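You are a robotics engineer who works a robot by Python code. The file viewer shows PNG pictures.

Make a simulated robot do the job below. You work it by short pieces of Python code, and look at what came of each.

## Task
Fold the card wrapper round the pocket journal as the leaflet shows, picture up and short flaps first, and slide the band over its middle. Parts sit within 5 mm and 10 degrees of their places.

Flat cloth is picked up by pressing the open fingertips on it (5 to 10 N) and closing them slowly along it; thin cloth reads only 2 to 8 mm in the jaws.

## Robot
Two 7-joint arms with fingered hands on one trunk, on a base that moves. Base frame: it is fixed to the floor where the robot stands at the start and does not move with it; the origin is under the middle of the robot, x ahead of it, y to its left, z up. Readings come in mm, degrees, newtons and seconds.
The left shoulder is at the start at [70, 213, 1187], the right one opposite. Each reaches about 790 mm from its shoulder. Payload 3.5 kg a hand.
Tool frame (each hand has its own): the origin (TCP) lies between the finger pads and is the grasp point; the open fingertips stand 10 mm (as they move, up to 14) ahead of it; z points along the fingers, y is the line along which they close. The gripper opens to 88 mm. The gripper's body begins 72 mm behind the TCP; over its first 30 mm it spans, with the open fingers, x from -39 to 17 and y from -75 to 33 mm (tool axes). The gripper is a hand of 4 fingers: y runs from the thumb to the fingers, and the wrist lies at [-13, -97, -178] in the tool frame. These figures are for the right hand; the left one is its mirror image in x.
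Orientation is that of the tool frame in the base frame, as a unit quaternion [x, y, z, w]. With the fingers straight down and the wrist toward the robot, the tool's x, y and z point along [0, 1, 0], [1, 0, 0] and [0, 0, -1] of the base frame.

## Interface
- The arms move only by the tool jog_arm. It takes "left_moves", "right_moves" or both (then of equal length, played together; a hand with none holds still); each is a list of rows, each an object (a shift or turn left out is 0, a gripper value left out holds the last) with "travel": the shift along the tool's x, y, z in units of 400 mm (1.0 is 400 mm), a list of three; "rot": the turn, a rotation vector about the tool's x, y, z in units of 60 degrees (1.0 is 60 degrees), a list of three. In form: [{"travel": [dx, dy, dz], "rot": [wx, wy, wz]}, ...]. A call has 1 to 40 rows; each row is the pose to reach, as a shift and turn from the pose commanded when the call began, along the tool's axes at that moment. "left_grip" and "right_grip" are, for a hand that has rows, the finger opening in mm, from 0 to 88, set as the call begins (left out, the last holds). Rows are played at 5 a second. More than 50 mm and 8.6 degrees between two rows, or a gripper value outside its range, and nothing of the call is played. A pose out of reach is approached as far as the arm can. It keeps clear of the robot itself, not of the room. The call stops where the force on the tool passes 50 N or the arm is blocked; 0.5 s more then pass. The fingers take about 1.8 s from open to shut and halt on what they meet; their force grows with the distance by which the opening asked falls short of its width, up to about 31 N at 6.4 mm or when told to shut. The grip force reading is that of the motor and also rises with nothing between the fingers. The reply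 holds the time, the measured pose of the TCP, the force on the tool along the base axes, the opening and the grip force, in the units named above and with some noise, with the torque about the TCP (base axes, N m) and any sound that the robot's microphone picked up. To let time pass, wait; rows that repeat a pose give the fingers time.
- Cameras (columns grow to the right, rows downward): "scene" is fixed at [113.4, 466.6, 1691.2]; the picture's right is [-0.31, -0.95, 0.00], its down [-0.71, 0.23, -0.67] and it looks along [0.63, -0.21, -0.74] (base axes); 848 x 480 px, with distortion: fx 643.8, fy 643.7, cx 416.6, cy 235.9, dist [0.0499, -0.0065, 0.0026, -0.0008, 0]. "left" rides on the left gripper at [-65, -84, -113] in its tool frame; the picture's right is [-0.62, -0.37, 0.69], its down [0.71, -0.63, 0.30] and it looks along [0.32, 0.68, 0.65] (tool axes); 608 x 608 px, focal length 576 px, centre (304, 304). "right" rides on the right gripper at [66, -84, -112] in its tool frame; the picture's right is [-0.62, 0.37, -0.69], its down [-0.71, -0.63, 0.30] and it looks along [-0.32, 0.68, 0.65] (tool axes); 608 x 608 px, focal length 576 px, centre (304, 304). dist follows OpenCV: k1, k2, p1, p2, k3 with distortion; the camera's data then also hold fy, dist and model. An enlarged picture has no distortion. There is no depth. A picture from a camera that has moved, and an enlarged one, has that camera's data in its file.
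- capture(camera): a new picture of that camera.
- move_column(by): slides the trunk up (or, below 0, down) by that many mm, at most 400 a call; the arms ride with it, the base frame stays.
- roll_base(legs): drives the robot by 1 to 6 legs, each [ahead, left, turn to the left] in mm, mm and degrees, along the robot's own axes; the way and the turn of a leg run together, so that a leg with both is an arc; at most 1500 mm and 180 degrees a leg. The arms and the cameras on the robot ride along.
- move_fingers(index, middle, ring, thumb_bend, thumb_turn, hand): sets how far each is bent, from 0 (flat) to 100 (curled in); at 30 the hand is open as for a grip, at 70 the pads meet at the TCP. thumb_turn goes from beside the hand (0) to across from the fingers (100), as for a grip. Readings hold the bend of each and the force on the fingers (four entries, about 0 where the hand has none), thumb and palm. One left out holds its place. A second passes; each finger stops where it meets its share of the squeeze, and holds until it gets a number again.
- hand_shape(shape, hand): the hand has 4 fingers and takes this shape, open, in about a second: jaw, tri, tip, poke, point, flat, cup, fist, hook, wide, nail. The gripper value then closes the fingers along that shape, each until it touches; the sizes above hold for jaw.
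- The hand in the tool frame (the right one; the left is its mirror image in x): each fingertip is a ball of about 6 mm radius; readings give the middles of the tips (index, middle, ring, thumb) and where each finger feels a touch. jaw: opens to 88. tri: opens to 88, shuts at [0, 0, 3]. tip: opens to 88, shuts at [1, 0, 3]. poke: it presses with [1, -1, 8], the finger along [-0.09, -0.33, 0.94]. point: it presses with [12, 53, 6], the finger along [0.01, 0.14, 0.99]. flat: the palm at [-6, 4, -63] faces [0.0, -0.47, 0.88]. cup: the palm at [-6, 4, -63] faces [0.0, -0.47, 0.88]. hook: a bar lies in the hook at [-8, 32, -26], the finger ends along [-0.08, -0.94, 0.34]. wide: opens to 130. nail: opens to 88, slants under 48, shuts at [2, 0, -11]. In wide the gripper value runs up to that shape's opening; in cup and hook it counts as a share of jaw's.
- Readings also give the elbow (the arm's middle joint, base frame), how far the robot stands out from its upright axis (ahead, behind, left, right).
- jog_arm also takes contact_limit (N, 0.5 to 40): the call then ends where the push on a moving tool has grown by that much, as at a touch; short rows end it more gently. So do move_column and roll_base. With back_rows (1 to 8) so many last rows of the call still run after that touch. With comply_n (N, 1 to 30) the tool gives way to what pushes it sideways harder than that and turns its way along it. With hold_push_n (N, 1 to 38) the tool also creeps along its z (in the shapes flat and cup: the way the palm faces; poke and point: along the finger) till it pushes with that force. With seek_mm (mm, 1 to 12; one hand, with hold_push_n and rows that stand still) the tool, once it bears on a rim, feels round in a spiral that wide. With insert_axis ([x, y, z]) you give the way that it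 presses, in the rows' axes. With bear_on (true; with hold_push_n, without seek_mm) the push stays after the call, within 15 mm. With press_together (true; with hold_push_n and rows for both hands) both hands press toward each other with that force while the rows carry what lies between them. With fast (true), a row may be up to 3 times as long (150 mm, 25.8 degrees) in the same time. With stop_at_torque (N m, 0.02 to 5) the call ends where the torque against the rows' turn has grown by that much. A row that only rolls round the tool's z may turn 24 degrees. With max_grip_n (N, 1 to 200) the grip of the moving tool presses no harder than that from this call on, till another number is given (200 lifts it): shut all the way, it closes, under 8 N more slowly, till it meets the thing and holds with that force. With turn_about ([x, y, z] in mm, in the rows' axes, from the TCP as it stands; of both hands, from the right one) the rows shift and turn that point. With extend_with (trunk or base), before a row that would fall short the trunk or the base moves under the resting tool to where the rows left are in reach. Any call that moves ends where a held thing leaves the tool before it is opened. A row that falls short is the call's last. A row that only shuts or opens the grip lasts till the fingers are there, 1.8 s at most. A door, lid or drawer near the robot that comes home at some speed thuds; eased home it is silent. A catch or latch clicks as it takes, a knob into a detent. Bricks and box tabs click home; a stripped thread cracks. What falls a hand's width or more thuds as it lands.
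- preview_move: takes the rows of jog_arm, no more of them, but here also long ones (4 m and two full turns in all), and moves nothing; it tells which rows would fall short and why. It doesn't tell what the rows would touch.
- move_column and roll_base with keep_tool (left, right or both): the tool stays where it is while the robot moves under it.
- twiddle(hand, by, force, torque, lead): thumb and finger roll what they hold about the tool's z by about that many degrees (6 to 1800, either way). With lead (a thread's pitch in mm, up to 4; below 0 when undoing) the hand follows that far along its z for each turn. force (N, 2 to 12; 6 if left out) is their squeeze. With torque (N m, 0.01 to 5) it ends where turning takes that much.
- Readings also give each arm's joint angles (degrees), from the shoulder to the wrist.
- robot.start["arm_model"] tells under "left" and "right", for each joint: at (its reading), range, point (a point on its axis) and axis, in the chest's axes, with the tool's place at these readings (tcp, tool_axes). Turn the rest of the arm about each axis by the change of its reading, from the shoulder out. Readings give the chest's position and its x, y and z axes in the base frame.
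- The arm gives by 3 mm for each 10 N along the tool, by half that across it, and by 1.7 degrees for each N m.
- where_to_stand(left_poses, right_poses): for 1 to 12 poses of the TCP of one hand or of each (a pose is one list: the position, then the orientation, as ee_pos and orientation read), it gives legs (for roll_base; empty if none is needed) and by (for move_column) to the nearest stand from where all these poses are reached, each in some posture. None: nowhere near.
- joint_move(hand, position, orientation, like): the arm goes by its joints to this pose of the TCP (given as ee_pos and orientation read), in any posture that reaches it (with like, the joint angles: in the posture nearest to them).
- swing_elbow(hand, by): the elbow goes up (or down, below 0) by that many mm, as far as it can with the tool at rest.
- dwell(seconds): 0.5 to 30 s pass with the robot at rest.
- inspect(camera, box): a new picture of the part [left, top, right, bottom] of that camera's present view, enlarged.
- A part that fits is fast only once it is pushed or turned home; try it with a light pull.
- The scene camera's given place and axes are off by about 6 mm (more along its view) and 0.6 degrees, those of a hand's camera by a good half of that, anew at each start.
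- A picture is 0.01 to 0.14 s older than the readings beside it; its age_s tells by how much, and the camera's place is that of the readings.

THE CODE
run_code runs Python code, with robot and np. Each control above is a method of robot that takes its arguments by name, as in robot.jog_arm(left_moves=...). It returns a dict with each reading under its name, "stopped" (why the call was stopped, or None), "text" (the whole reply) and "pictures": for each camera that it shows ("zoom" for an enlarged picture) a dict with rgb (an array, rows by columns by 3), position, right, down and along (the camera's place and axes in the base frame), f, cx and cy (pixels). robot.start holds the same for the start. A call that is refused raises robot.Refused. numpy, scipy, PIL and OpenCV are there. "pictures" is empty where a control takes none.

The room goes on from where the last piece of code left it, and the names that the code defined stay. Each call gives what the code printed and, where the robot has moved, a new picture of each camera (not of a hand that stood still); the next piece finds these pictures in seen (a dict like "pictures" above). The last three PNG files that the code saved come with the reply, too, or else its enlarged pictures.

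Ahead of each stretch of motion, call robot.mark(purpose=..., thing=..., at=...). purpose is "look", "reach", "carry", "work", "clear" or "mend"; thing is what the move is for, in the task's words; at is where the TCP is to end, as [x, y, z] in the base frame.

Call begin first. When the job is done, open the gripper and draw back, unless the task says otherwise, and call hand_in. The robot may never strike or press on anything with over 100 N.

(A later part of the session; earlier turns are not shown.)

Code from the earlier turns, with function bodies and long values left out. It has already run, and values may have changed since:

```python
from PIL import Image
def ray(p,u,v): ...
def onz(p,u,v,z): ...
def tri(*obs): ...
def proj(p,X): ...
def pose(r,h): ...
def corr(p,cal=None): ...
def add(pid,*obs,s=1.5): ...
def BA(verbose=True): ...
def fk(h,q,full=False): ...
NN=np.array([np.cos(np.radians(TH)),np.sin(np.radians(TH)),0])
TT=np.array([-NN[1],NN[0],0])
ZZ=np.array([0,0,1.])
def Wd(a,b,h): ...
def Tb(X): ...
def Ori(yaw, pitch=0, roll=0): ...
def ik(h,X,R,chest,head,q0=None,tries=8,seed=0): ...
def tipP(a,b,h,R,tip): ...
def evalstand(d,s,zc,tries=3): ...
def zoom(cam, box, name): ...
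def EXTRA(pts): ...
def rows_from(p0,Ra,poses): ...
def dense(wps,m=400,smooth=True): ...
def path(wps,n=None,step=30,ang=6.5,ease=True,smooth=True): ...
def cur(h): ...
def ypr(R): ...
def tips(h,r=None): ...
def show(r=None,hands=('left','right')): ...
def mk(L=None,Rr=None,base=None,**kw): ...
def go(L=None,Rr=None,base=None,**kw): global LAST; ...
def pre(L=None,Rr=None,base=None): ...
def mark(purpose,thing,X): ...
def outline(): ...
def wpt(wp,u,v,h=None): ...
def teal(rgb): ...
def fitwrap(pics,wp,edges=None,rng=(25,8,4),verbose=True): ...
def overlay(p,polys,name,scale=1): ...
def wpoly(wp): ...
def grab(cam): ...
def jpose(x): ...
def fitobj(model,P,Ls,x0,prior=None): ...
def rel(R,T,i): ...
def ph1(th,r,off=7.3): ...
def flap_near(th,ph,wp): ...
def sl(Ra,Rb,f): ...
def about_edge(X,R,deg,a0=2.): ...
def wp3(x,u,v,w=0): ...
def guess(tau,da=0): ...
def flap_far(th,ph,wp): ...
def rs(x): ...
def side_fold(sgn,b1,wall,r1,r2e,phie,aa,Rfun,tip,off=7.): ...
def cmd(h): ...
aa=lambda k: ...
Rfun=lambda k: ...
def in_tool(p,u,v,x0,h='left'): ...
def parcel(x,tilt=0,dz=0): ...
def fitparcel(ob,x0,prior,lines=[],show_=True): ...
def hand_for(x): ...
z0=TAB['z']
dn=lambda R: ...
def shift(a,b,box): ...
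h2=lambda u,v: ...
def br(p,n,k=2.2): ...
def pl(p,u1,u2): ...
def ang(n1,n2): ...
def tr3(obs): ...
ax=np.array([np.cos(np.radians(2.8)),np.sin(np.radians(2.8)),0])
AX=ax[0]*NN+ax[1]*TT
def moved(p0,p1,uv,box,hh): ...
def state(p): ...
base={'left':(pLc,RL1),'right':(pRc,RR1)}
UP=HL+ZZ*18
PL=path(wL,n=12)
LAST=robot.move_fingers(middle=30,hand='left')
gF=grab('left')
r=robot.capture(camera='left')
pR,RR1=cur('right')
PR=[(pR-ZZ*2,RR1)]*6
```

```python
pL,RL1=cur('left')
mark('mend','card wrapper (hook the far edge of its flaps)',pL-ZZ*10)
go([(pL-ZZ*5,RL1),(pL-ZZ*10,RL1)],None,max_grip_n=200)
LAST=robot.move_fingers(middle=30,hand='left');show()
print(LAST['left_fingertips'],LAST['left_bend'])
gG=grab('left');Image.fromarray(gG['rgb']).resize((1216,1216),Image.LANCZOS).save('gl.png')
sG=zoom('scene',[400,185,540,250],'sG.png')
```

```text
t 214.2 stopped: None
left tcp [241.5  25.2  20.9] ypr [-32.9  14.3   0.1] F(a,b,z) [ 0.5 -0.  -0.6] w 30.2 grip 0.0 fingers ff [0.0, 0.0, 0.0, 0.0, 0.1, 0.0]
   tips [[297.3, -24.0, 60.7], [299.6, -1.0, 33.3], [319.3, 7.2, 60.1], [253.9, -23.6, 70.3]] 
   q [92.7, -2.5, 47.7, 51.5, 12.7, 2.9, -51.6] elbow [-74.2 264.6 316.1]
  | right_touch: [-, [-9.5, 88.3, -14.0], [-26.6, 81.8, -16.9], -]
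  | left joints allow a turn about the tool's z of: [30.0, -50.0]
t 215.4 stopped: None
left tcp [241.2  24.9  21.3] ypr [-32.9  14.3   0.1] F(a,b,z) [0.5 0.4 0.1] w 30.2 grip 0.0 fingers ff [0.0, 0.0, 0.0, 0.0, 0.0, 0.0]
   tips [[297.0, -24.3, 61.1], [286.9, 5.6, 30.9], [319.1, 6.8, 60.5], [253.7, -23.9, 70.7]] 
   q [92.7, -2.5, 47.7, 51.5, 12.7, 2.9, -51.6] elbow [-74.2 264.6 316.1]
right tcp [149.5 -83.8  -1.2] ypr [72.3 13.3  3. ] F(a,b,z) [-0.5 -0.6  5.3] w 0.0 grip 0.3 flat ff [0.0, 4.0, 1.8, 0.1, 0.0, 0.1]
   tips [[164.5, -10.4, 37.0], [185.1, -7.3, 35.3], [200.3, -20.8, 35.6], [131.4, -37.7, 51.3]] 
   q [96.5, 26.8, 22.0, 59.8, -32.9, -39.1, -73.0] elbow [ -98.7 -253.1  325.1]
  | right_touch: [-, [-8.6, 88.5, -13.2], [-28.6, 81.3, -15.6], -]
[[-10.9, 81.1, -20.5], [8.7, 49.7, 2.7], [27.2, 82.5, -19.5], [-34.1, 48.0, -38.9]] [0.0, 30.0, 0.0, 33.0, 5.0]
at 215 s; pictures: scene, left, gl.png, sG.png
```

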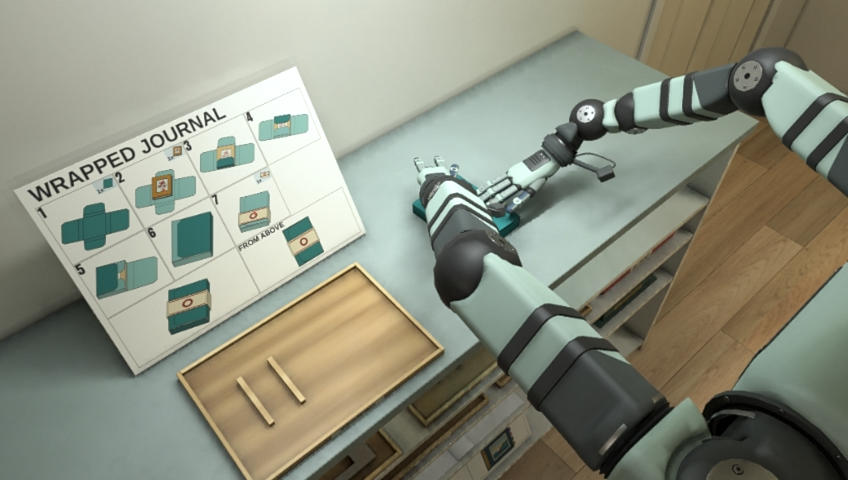

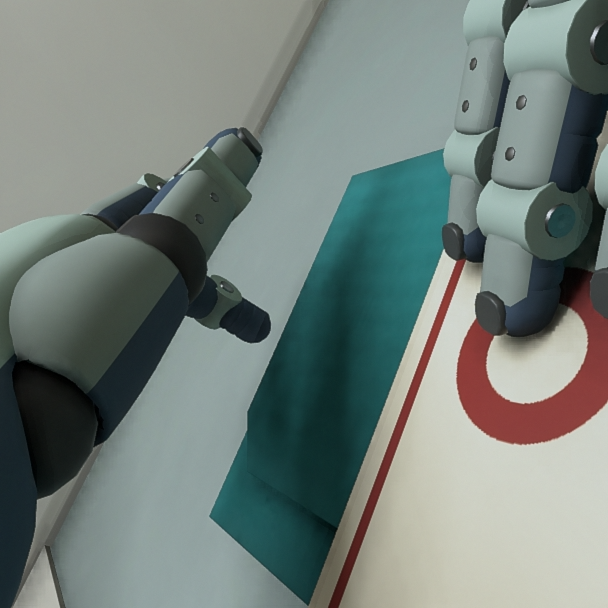

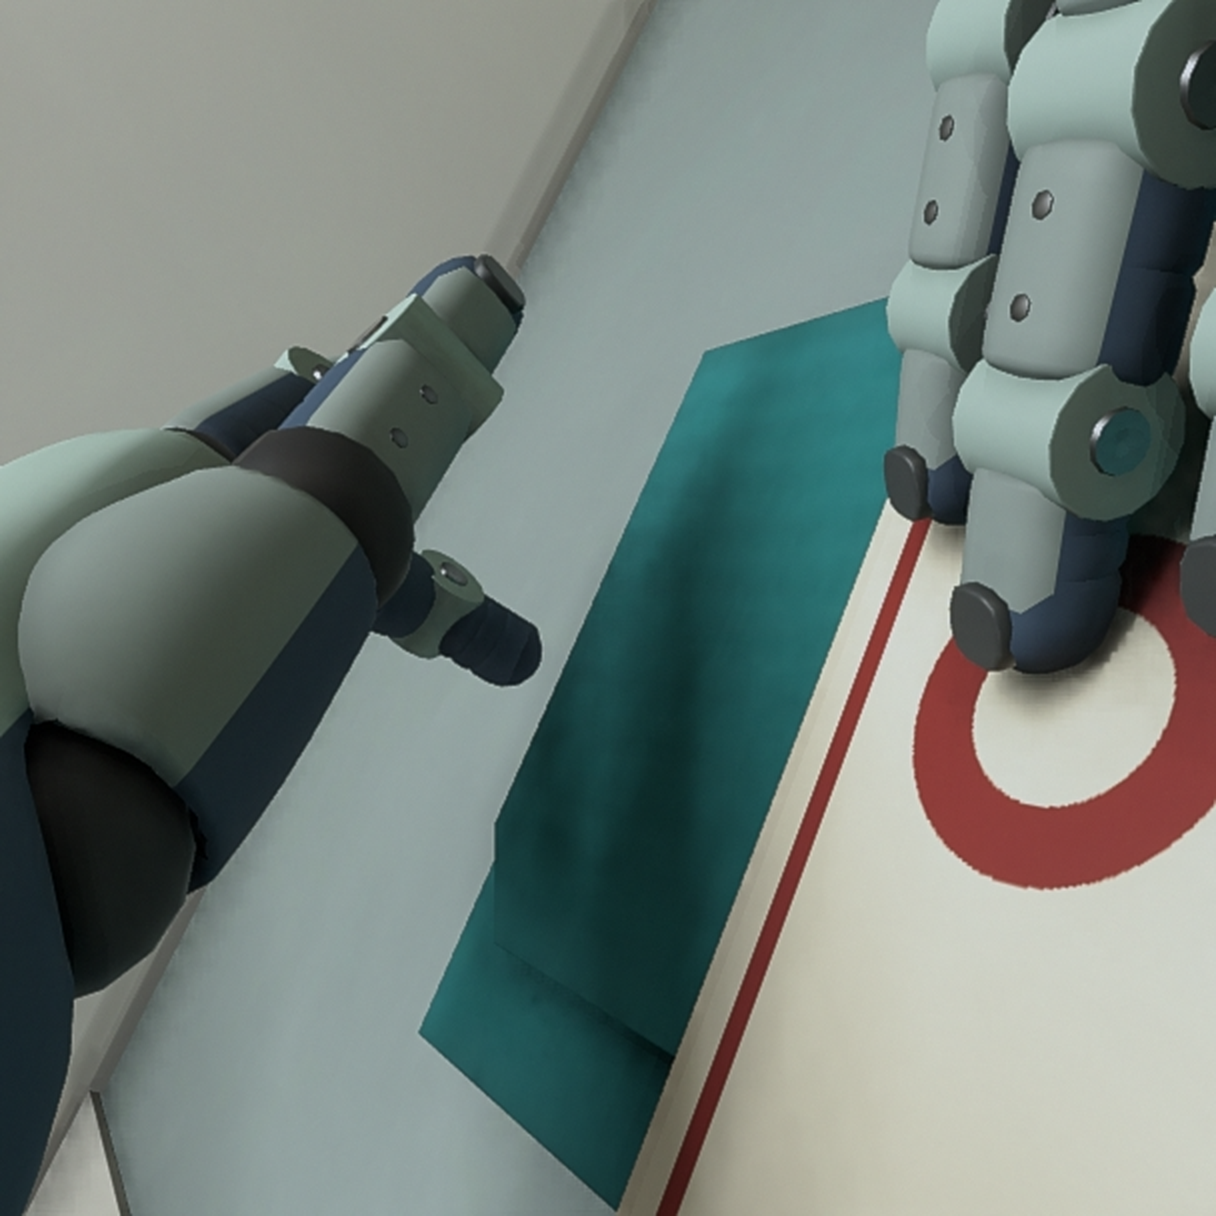

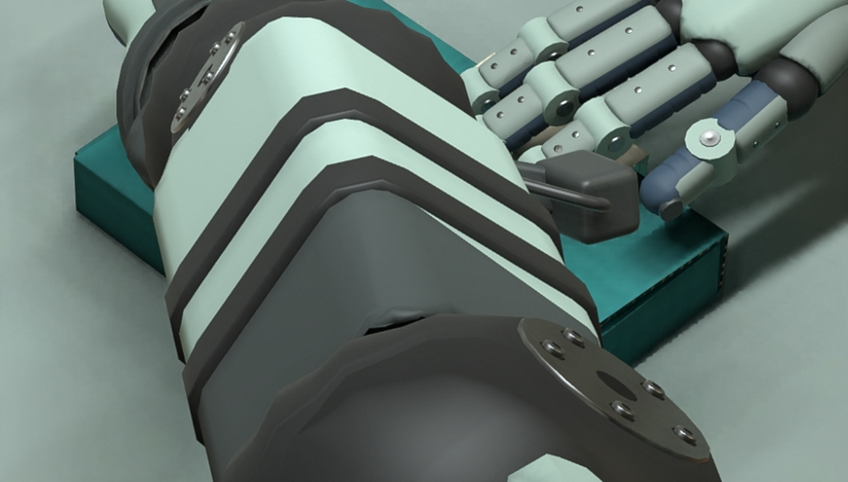

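```python
pL,RL1=cur('left')
T1=pL-ZZ*3.0-AX*6-TT*1
mark('mend','card wrapper (hook the far edge of its flaps)',T1)
go([(pL-ZZ*2.5-AX*2,RL1),(T1,RL1)],None)
gH=grab('left');Image.fromarray(gH['rgb']).resize((1216,1216),Image.LANCZOS).save('gl.png')
sH=zoom('scene',[400,185,540,250],'sH.png')
```

```text
t 216.4 stopped: None
left tcp [236.9  23.   17.9] ypr [-32.9  14.3   0.1] F(a,b,z) [ 0.1  0.6 -0.2] w 30.2 grip 0.1 fingers ff [0.1, 0.0, 0.1, 0.1, 0.0, 0.0]
   tips [[292.7, -26.1, 57.7], [282.7, 3.8, 27.5], [314.8, 5.0, 57.1], [249.4, -25.8, 67.3]] 
   q [92.9, -2.1, 47.7, 53.5, 12.7, 4.5, -51.3] elbow [-76.1 264.1 315. ]
  | right_touch: [-, [-8.3, 88.4, -12.2], [-28.7, 81.0, -16.2], -]
  | left joints allow a turn about the tool's z of: [40.0, -50.0]
at 216 s; pictures: scene, left, gl.png, sH.png
```

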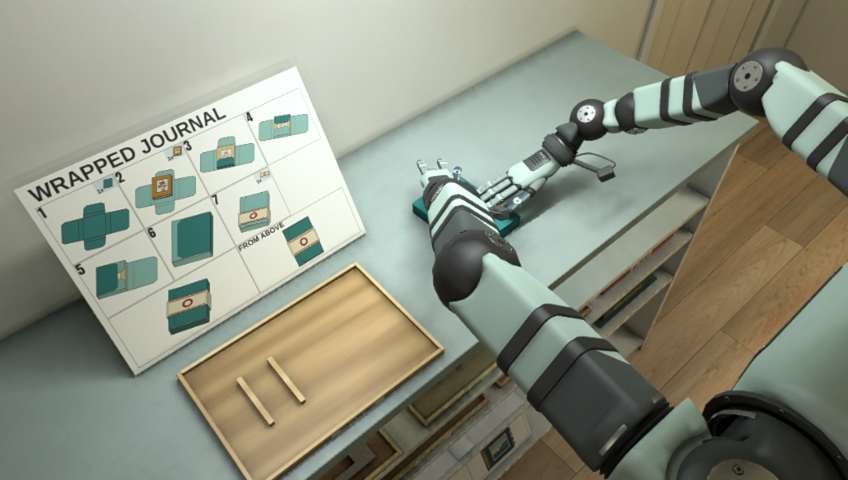

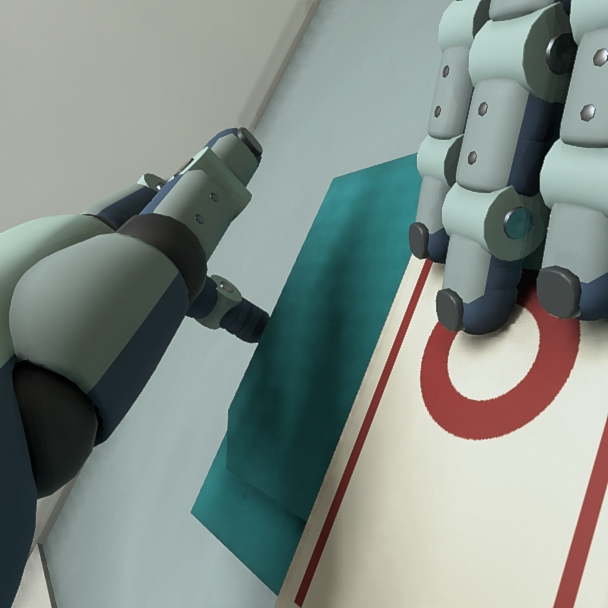

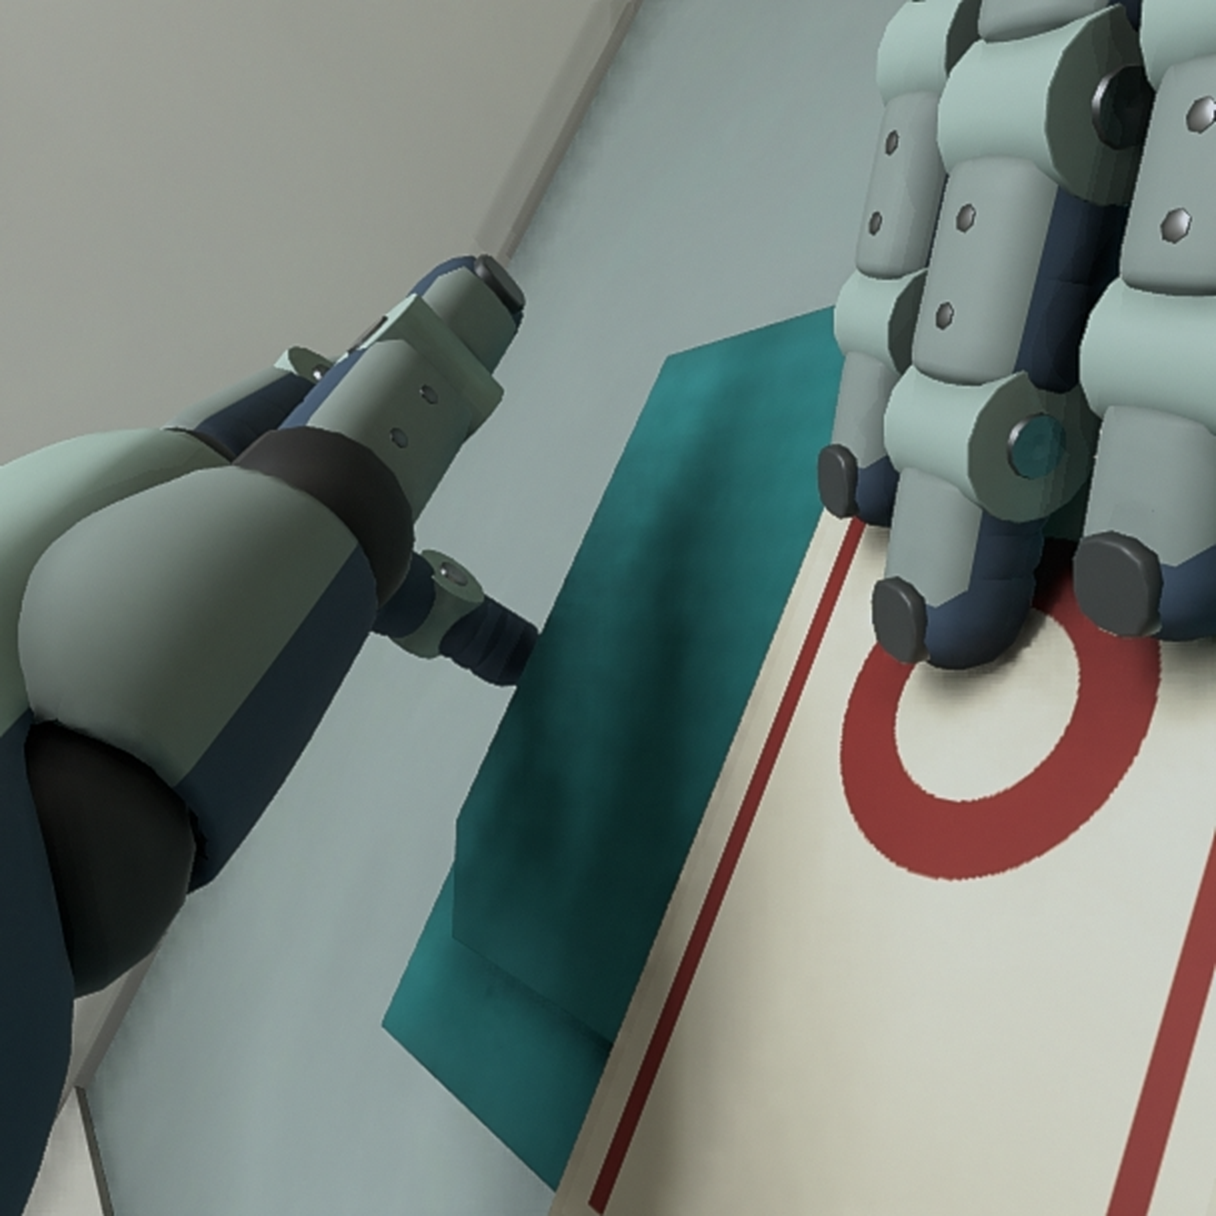

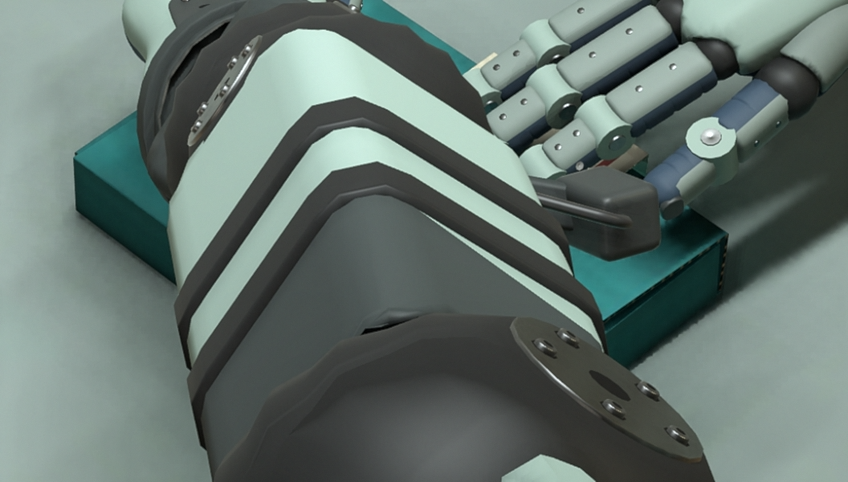

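```python
c=corr(gH)
for nm,uv,hh in (('trf',(667,355),28.2),('k1f',(457,820),30),('k2f',(455,937),30.2),('tlf',(383,1024),25.2),('band far edge',(823,512),31.2),('band far edge',(550,1210),31.2)):
    print(nm,Tb(onz(c,*h2(*uv),z0+hh)).round(1))
print((proj(c,Wd(*tips('left')[1]))+.5)*2)
pL,RL1=cur('left')
PL=[(pL-AX*d+ZZ*.4,RL1) for d in (3,7,11,15,17.5)]
mark('mend','band (centre it again on the parcel)',PL[-1][0])
go(PL,None,contact_limit=5)
show(hands=['right'])
sI=zoom('scene',[400,185,540,250],'sI.png')
gI=grab('left');Image.fromarray(gI['rgb']).resize((1216,1216),Image.LANCZOS).save('gl.png')
rI=grab('right');Image.fromarray(rI['rgb']).resize((1216,1216),Image.LANCZOS).save('gr.png')
```

```text
trf [274.2 -50.3  28.2]
k1f [267.4  30.4  30. ]
k2f [252.6  43.5  30.2]
tlf [270.6  61.1  25.2]
band far edge [214.2 -18.8  31.2]
band far edge [209.8  57.9  31.2]
[506.2 652.3]
t 217.9 stopped: None
left tcp [220.9  22.5  18.9] ypr [-32.8  14.3   0.2] F(a,b,z) [1.9 0.5 2.7] w 30.2 grip 1.6 fingers ff [0.1, 3.5, 0.1, 0.0, 0.2, 0.0]
   tips [[276.7, -26.5, 58.8], [263.7, 3.8, 26.6], [298.7, 4.6, 58.3], [233.4, -26.2, 68.3]] 
   q [95.0, -0.1, 47.9, 60.9, 12.9, 9.0, -50.2] elbow [-73.6 276.8 327.6]
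  | left_touch: [-, [7.2, 45.1, 5.6], -, -]
  | right_touch: [-, [-9.4, 88.4, -13.4], -, -]
  | left joints allow a turn about the tool's z of: [40.0, -60.0]
t 217.9 stopped: None
right tcp [149.3 -83.2  -0.7] ypr [72.  13.1  3.1] F(a,b,z) [ 0.7 -0.6  4. ] w 0.0 grip 0.0 flat ff [0.0, 4.3, 0.0, 0.0, 0.0, 0.0]
   tips [[164.6, -9.9, 37.4], [185.6, -7.8, 35.4], [201.7, -21.2, 36.8], [131.4, -37.0, 51.7]] 
   q [96.8, 26.8, 21.8, 60.3, -32.8, -38.8, -73.0] elbow [-100.  -251.1  327.1]
  | left_touch: [-, [7.2, 45.1, 5.6], -, -]
  | right_touch: [-, [-9.4, 88.4, -13.4], -, -]
  | left joints allow a turn about the tool's z of: [40.0, -60.0]
at 218 s; pictures: scene, left, sI.png, gl.png, gr.png
```

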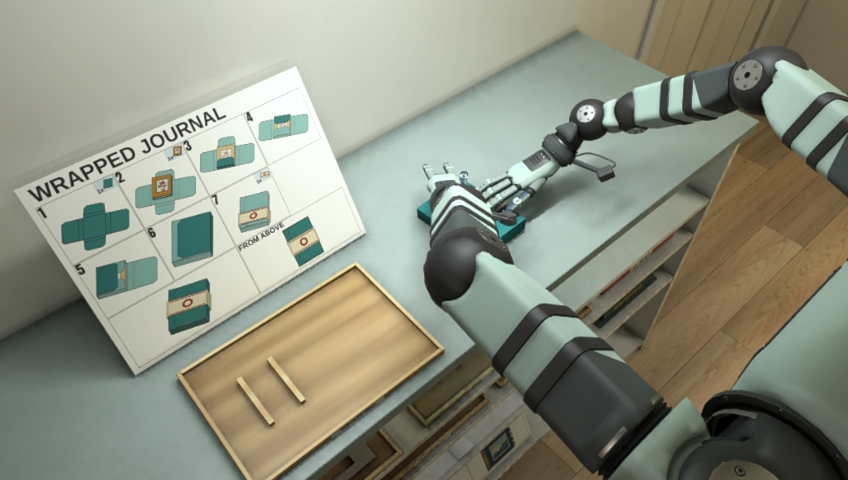

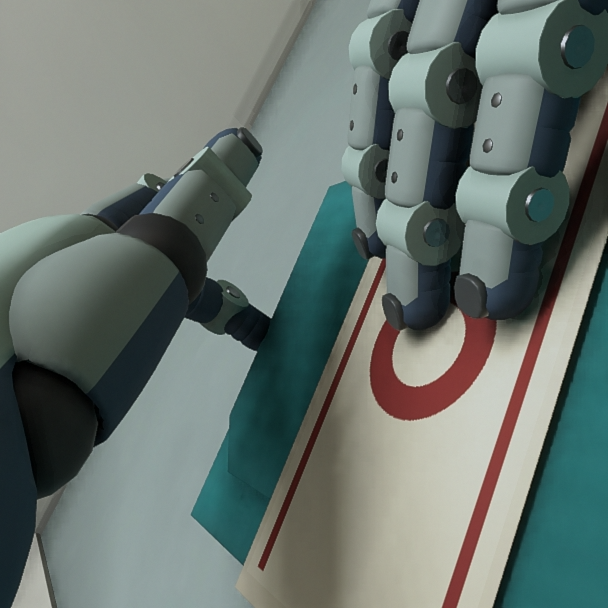

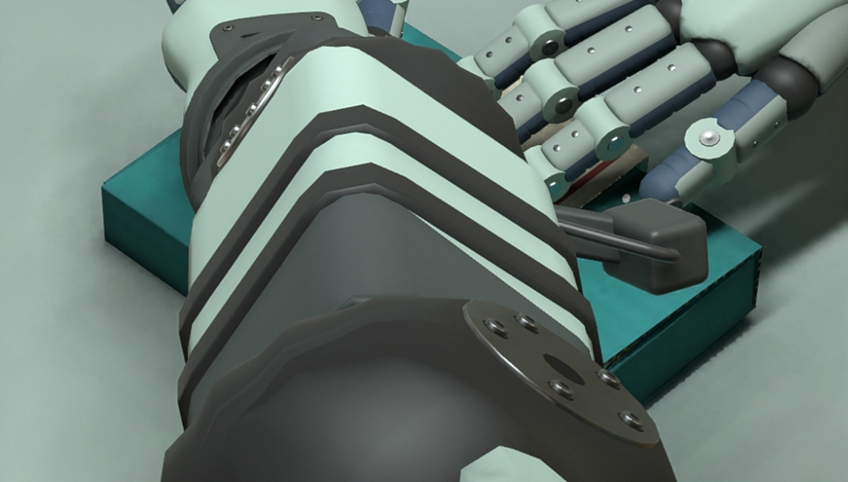

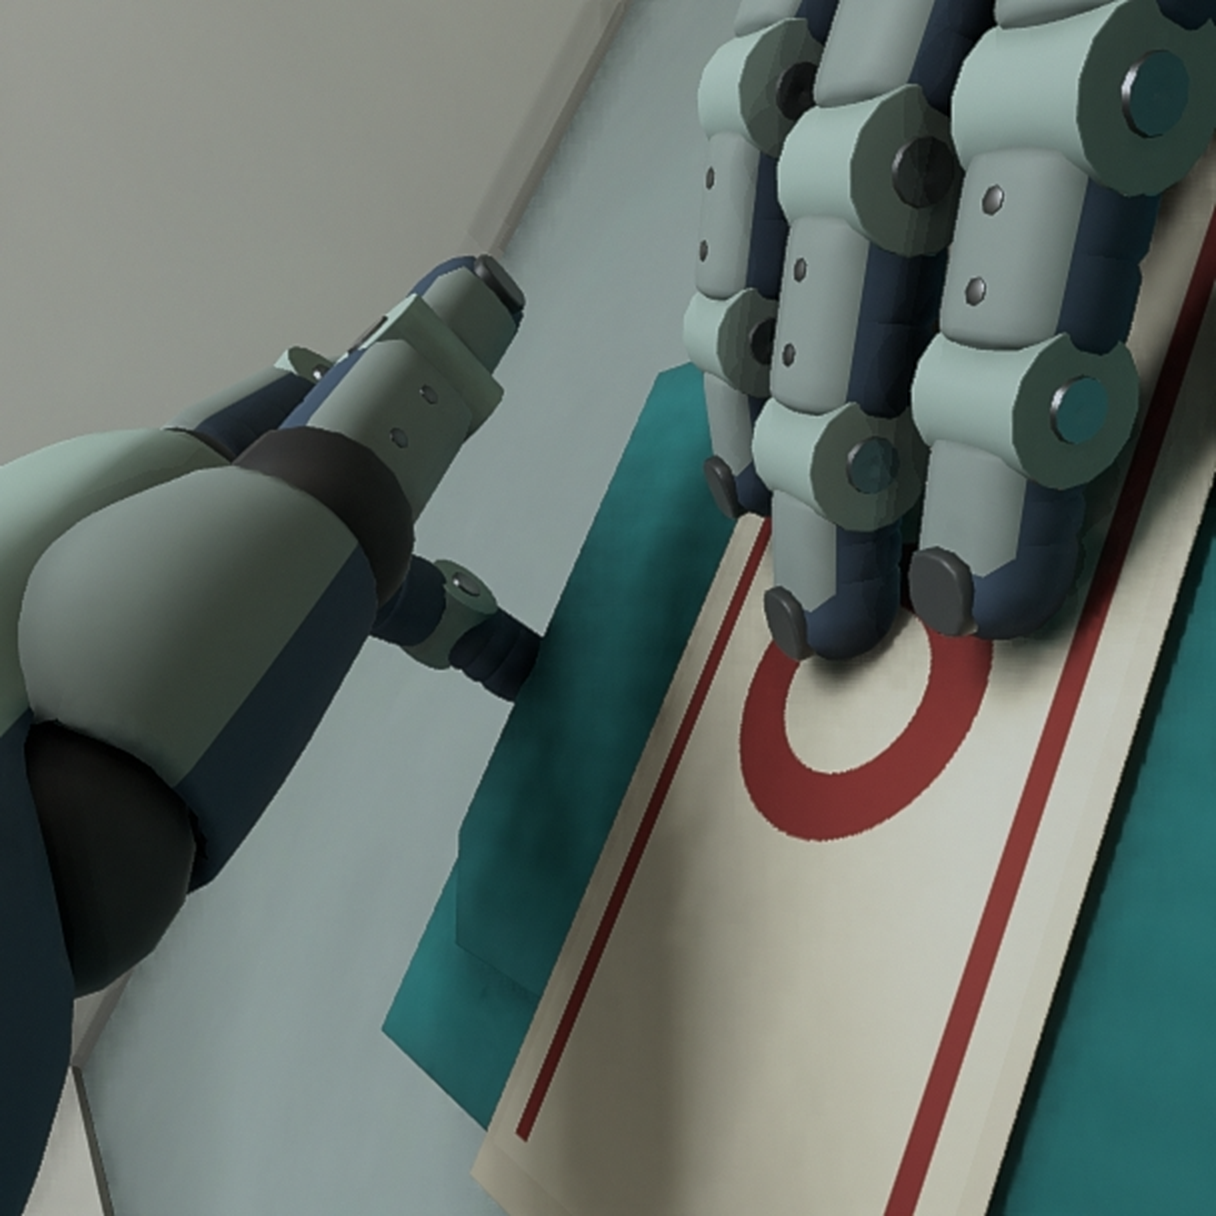

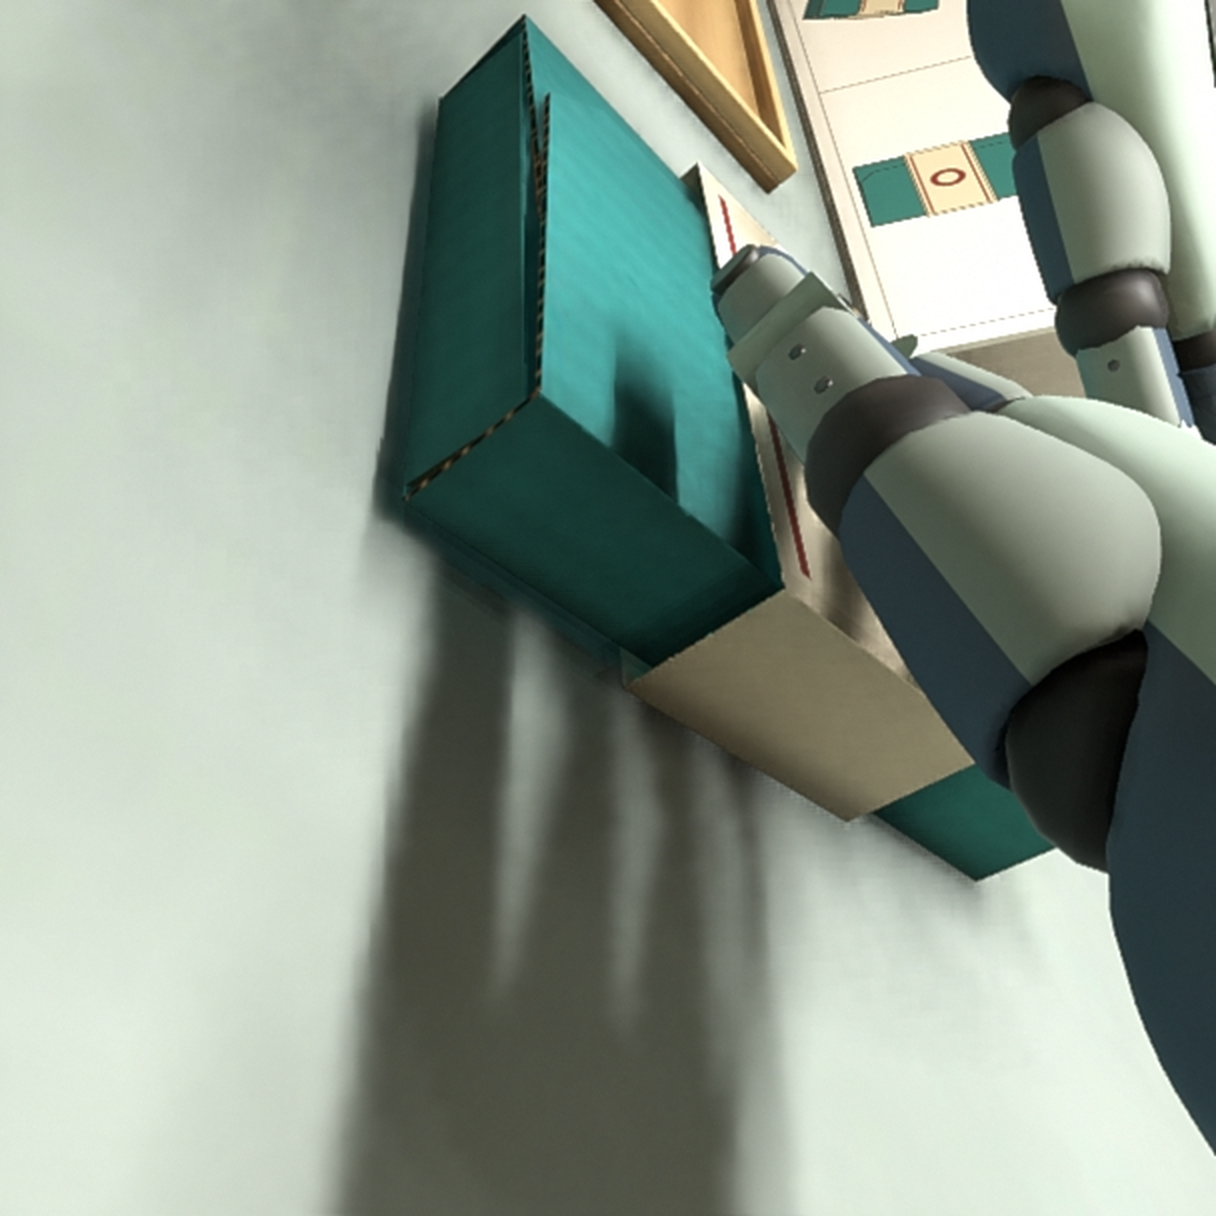

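```python
cH=corr(sH);cI=corr(sI)
for nm,u0,u1,h0,h1 in (('tlf',(76,153),(103,184),25.7,24.5),('blf',(77,209),(105,239),1.2,0),('trn',(728,234),(762,249),28.2,30.6),('brn',(722,293),(757,307),1.2,3.6)):
    A=Tb(onz(cH,*u0,z0+h0));B=Tb(onz(cI,*u1,z0+h1));print(nm,A.round(1),B.round(1),((B-A)@ax).round(1))
print('band',shift(sH,sI,(636,140,660,172)))
c=corr(gI)
o={}
for nm,uv,hh in (('trf',(658,373),27.3),('tlf',(382,1028),24.2),('band far-left',(471,1174),31.2),('band far edge',(738,520),31.2),('band near edge',(987,1212),31.2),('band near edge2',(1214,470),31.2)):
    o[nm]=Tb(onz(c,*h2(*uv),z0+hh));print(nm,o[nm].round(1))
print((o['tlf']-o['band far-left'])@ax,(o['trf']-o['band far edge'])@ax)
```

```text
tlf [272.5  58.2  25.7] [258.6  59.8  24.5] -13.8
blf [273.2  57.5   1.2] [259.2  58.6   0. ] -13.9
trn [122.6 -59.1  28.2] [110.8 -60.1  30.6] -11.8
brn [123.1 -61.6   1.2] [111.3 -63.3   3.6] -11.9
band (1, 0, 0.88)
trf [263.5 -49.6  27.3]
tlf [258.5  62.4  24.2]
band far-left [210.4  62.   31.2]
band far edge [215.7 -19.1  31.2]
band near edge [150.7  34.9  31.2]
band near edge2 [154.3 -23.3  31.2]
48.12205250856721 46.3050646191235
at 218 s; pictures: none, as the robot has not moved
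```

```python
pLc,RL1=cmd('left');pRc,RR1=cmd('right')
RLe=Ori(-48,8,0);RRe=Ori(55,8,0)
A1=[(pLc+AX*3+ZZ*2,RL1),(pLc+AX*8+ZZ*8,RL1),(pLc+AX*10+ZZ*20,RL1),(pLc+AX*6+ZZ*38+TT*6,RL1),(pLc-AX*6+ZZ*58+TT*18,RL1)]
B1=[(pRc,RR1),(pRc,RR1),(pRc+ZZ*4,RR1),(pRc+ZZ*16-TT*4,RR1),(pRc+ZZ*34-TT*18-NN*6,RR1)]
A2=path([A1[-1],(Wd(140,135,135),sl(RL1,RLe,.5)),(Wd(30,245,170),RLe)],n=9)
B2=path([B1[-1],(Wd(95,-160,100),sl(RR1,RRe,.5)),(Wd(20,-210,150),RRe)],n=9)
base={'left':(pLc,RL1),'right':(pRc,RR1)}
pv=robot.preview_move(**mk(A1+A2,B1+B2,base))['text'];print(pv)
if pv.startswith('every row'):
    mark('clear','wrapped journal with band',A2[-1][0])
    go(A1,B1,base)
    go(A2,B2,left_grip=88,right_grip=88)
    sJ=zoom('scene',[400,165,540,275],'sJ.png')
```

```text
every row is in reach
left fingertips at the last pose, as now bent (base frame): [[656.0, 262.0, 1063.0], [636.0, 293.0, 1035.0], [673.0, 295.0, 1062.0], [615.0, 255.0, 1076.0]]
right fingertips at the last pose, as now bent (base frame): [[768.0, -37.0, 1040.0], [789.0, -33.0, 1038.0], [806.0, -44.0, 1044.0], [738.0, -67.0, 1056.0]]
t 219.7 stopped: None
left tcp [216.6  41.3  74.9] ypr [-32.8  14.2   0.2] F(a,b,z) [-0.  -0.1  0.3] w 30.2 grip 0.0 fingers ff [0.1, 0.0, 0.1, 0.0, 0.0, 0.0]
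   tips [[272.5, -7.8, 114.6], [262.7, 22.5, 83.1], [294.5, 23.3, 114.1], [229.2, -7.6, 124.2]] 
   q [103.7, 5.4, 50.3, 70.5, 17.1, 8.3, -48.8] elbow [-80.  304.8 371.6]
right tcp [142.9 -99.4  29.4] ypr [72.1 12.2  3.3] F(a,b,z) [ 0.6 -1.6 -0.2] w 0.0 grip 0.1 flat ff [0.0, 0.0, 0.0, 0.0, 0.0, 0.0]
   tips [[158.3, -25.5, 66.3], [179.5, -23.7, 63.1], [194.1, -36.3, 65.4], [125.3, -52.5, 81.3]] 
   q [103.9, 28.9, 18.3, 66.1, -32.4, -39.9, -72.6] elbow [-106.7 -263.2  358.5]
  | left joints allow a turn about the tool's z of: [60.0, -70.0]
  | right joints allow a turn about the tool's z of: [170.0, -40.0]
t 222.1 stopped: None
left tcp [ 28.1 242.8 173.2] ypr [-48.    7.6   0. ] F(a,b,z) [-0.5  0.3 -0.2] w 80.6 grip 0.0 flat ff [0.0, 0.0, 0.0, 0.0, 0.0, 0.1]
   tips [[72.0, 177.9, 204.3], [91.8, 185.9, 201.8], [101.3, 202.3, 203.5], [31.1, 188.5, 218.1]] 
   q [141.2, 55.0, 38.5, 124.0, 25.9, -5.1, -68.9] elbow [-237.4  531.3  451. ]
right tcp [  21.6 -213.   150.5] ypr [55.1  8.  -0.2] F(a,b,z) [-0.1 -0.6  0.3] w 0.0 grip 0.0 flat ff [0.0, 0.0, 0.0, 0.0, 0.0, 0.0]
   tips [[57.6, -143.5, 181.2], [78.5, -148.2, 178.6], [88.7, -164.3, 182.6], [18.0, -158.2, 197.3]] 
   q [155.9, 38.7, -18.0, 110.8, -23.6, -28.9, -78.8] elbow [-252.6 -316.3  514.6]
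  | left joints allow a turn about the tool's z of: [160.0, -260.0]
  | right joints allow a turn about the tool's z of: [290.0, -150.0]
at 222 s; pictures: scene, right, left, sJ.png
```

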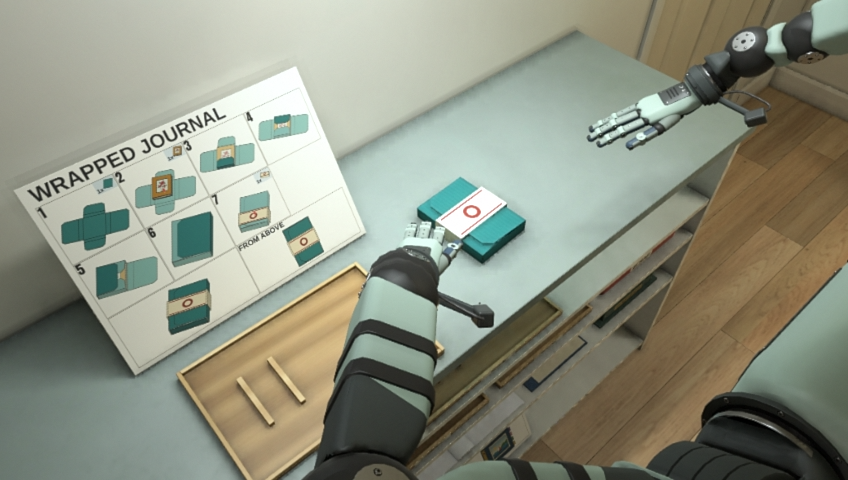

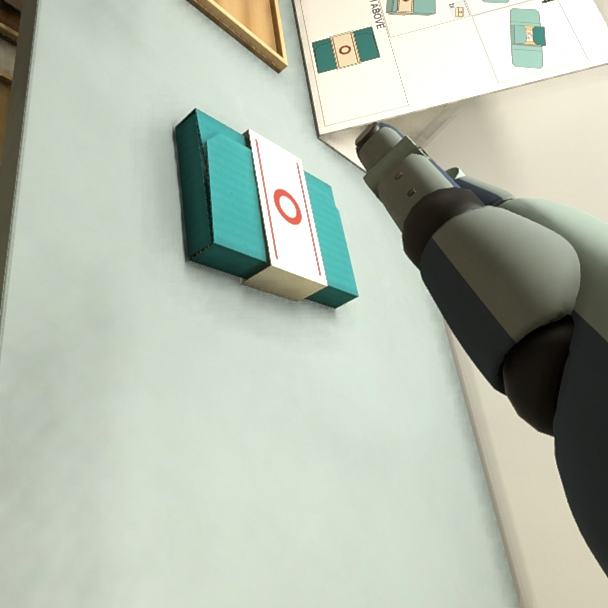

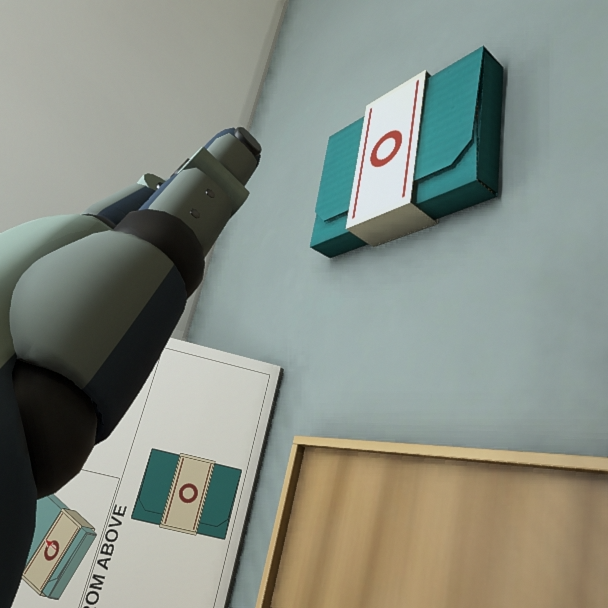

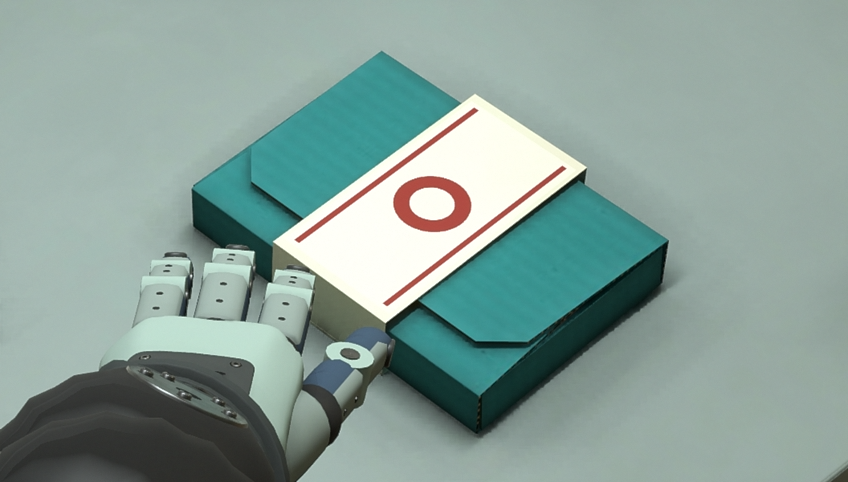

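```python
cJ=corr(sJ);o={}
for nm,uv,hh in (('b_fl',(273,242),31.2),('b_nl',(386,322),31.2),('b_fr',(475,94),31.2),('b_nr',(587,169),31.2),('tlf',(193,189),25.6),('tln',(479,395),25.6),('trf',(381,51),28.6),('trn',(668,241),28.6),('blf',(193,224),1.2),('bln',(477,432),1.2),('brn',(661,282),1.2)):
    o[nm]=Tb(onz(cJ,*uv,z0+hh));print(nm,o[nm].round(1))
bc=np.mean([o[k] for k in ('b_fl','b_nl','b_fr','b_nr')],0);pc=np.mean([o[k] for k in ('tlf','tln','trf','trn')],0)
print('band-parcel',(bc-pc).round(1))
dp=o['tlf']+o['trf']-o['tln']-o['trn'];db=o['b_fl']+o['b_nl']-o['b_fr']-o['b_nr']
print('yaw parcel',np.degrees(np.arctan2(dp[1],dp[0])),'band',np.degrees(np.arctan2(-db[0],db[1])))
y1=zoom('left',[460,35,520,95],'y1.png');br(y1,'y1.png')
y2=zoom('right',[165,98,225,158],'y2.png');br(y2,'y2.png')
y6=zoom('scene',[408,170,478,218],'y6.png');br(y6,'y6.png',1.4)
```

```text
b_fl [210.7  59.4  31.2]
b_nl [150.8  55.2  31.2]
b_fr [217.9 -59.7  31.2]
b_nr [157.2 -62.7  31.2]
tlf [257.6  60.3  25.6]
tln [104.5  50.8  25.6]
trf [264.4 -50.6  28.6]
trn [110.1 -59.6  28.6]
blf [260.5  57.8   1.2]
bln [105.3  48.6   1.2]
brn [111.9 -62.4   1.2]
band-parcel [ 0.  -2.1  4.1]
yaw parcel 3.448435741165566 band 3.301689859783499
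at 222 s; pictures: y1.png, y2.png, y6.png
```

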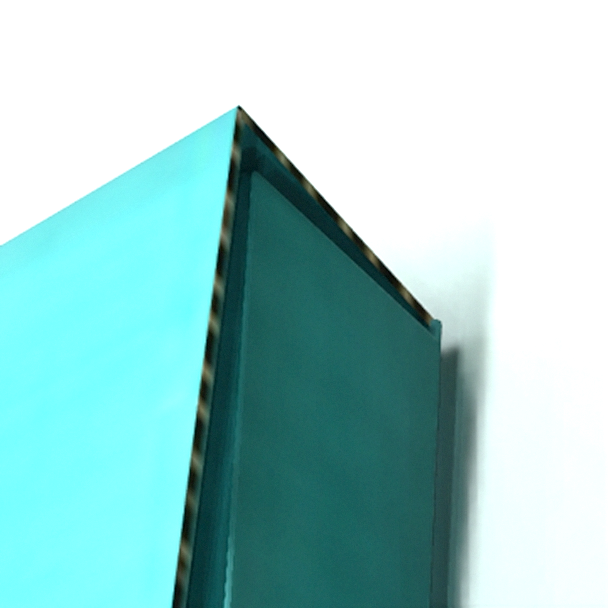

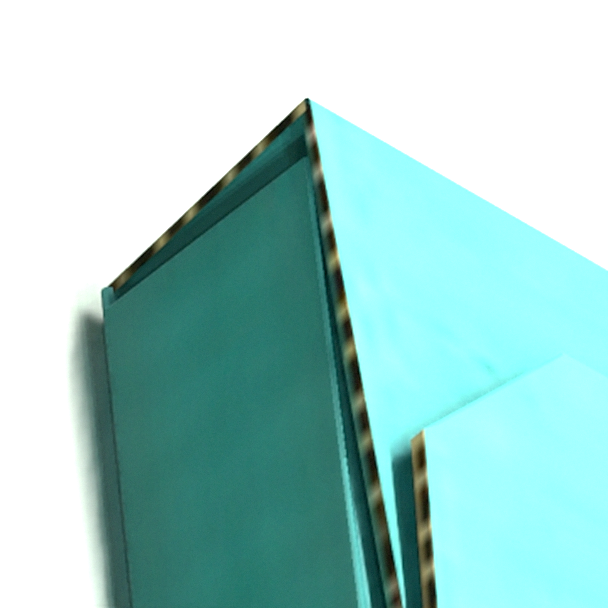

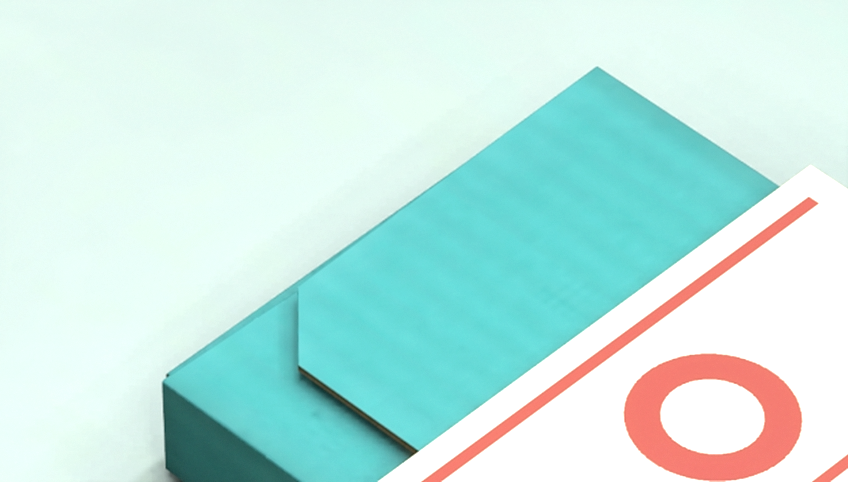

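```python
ya=np.radians(3.4);ax=np.array([np.cos(ya),np.sin(ya),0]);ay=np.array([-np.sin(ya),np.cos(ya),0])
nA=pl(y1,(435,336),(255,172));nB=pl(y2,(110,306),(304,156))
for n in (nA,nB): print('near wall lean in',np.degrees(np.arctan(-n[2]/(n@ax))).round(1))
nR=pl(y1,(435,321),(239,106));nL=pl(y2,(110,289),(307,99))
print('right wall lean to the left',np.degrees(np.arctan(-nR[2]/(nR@ay))).round(1),'left wall lean to the left',np.degrees(np.arctan(-nL[2]/(nL@ay))).round(1))
c6=corr(y6)
for nm,uv,hh in (('far wall top',(170,373),22.8),('far wall top',(298,281),22.8),('blf',(166,467),1.2),('tlf',(163,381),25.6)):
    X=Tb(onz(c6,*uv,z0+hh));print(nm,((X-pc)@ax).round(1),((X-pc)@ay).round(1))
sK=grab('scene');Image.fromarray(sK['rgb']).resize((1696,960),Image.LANCZOS).save('sK.png')
```

```text
near wall lean in 5.2
near wall lean in 4.5
right wall lean to the left 1.6 left wall lean to the left 2.2
far wall top 80.0 51.5
far wall top 80.4 18.9
blf 78.9 53.7
tlf 77.5 55.7
at 222 s; pictures: sK.png
```

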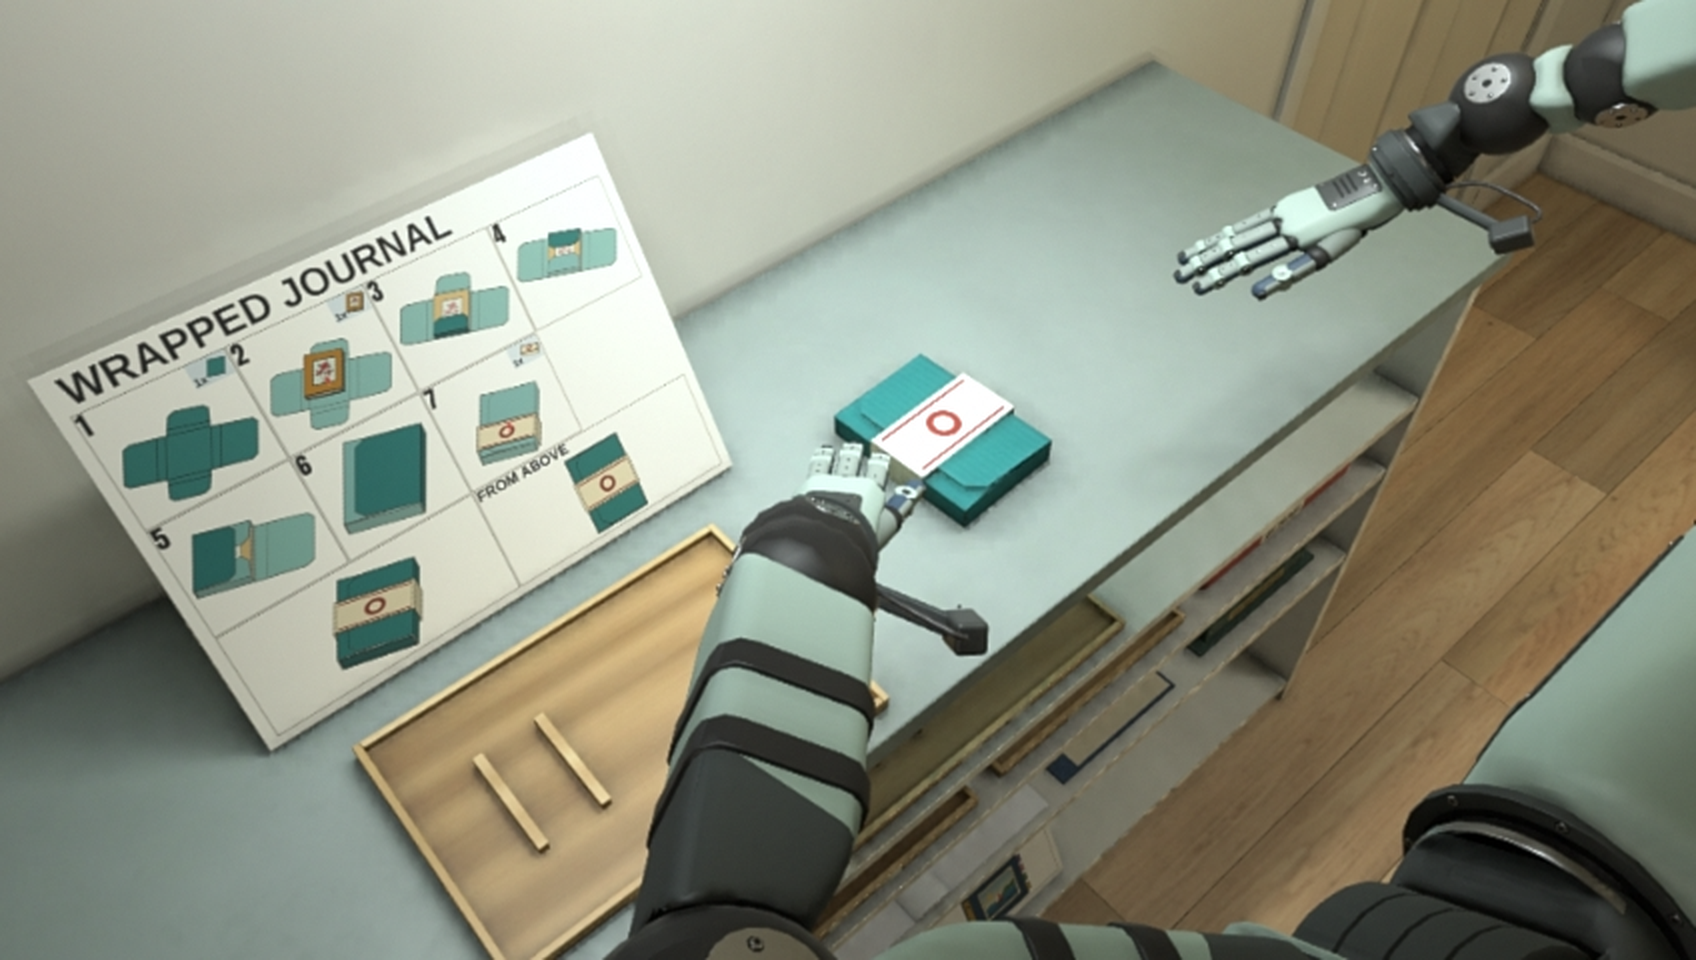

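Request:
hand_in()

```text
Handed in.
```

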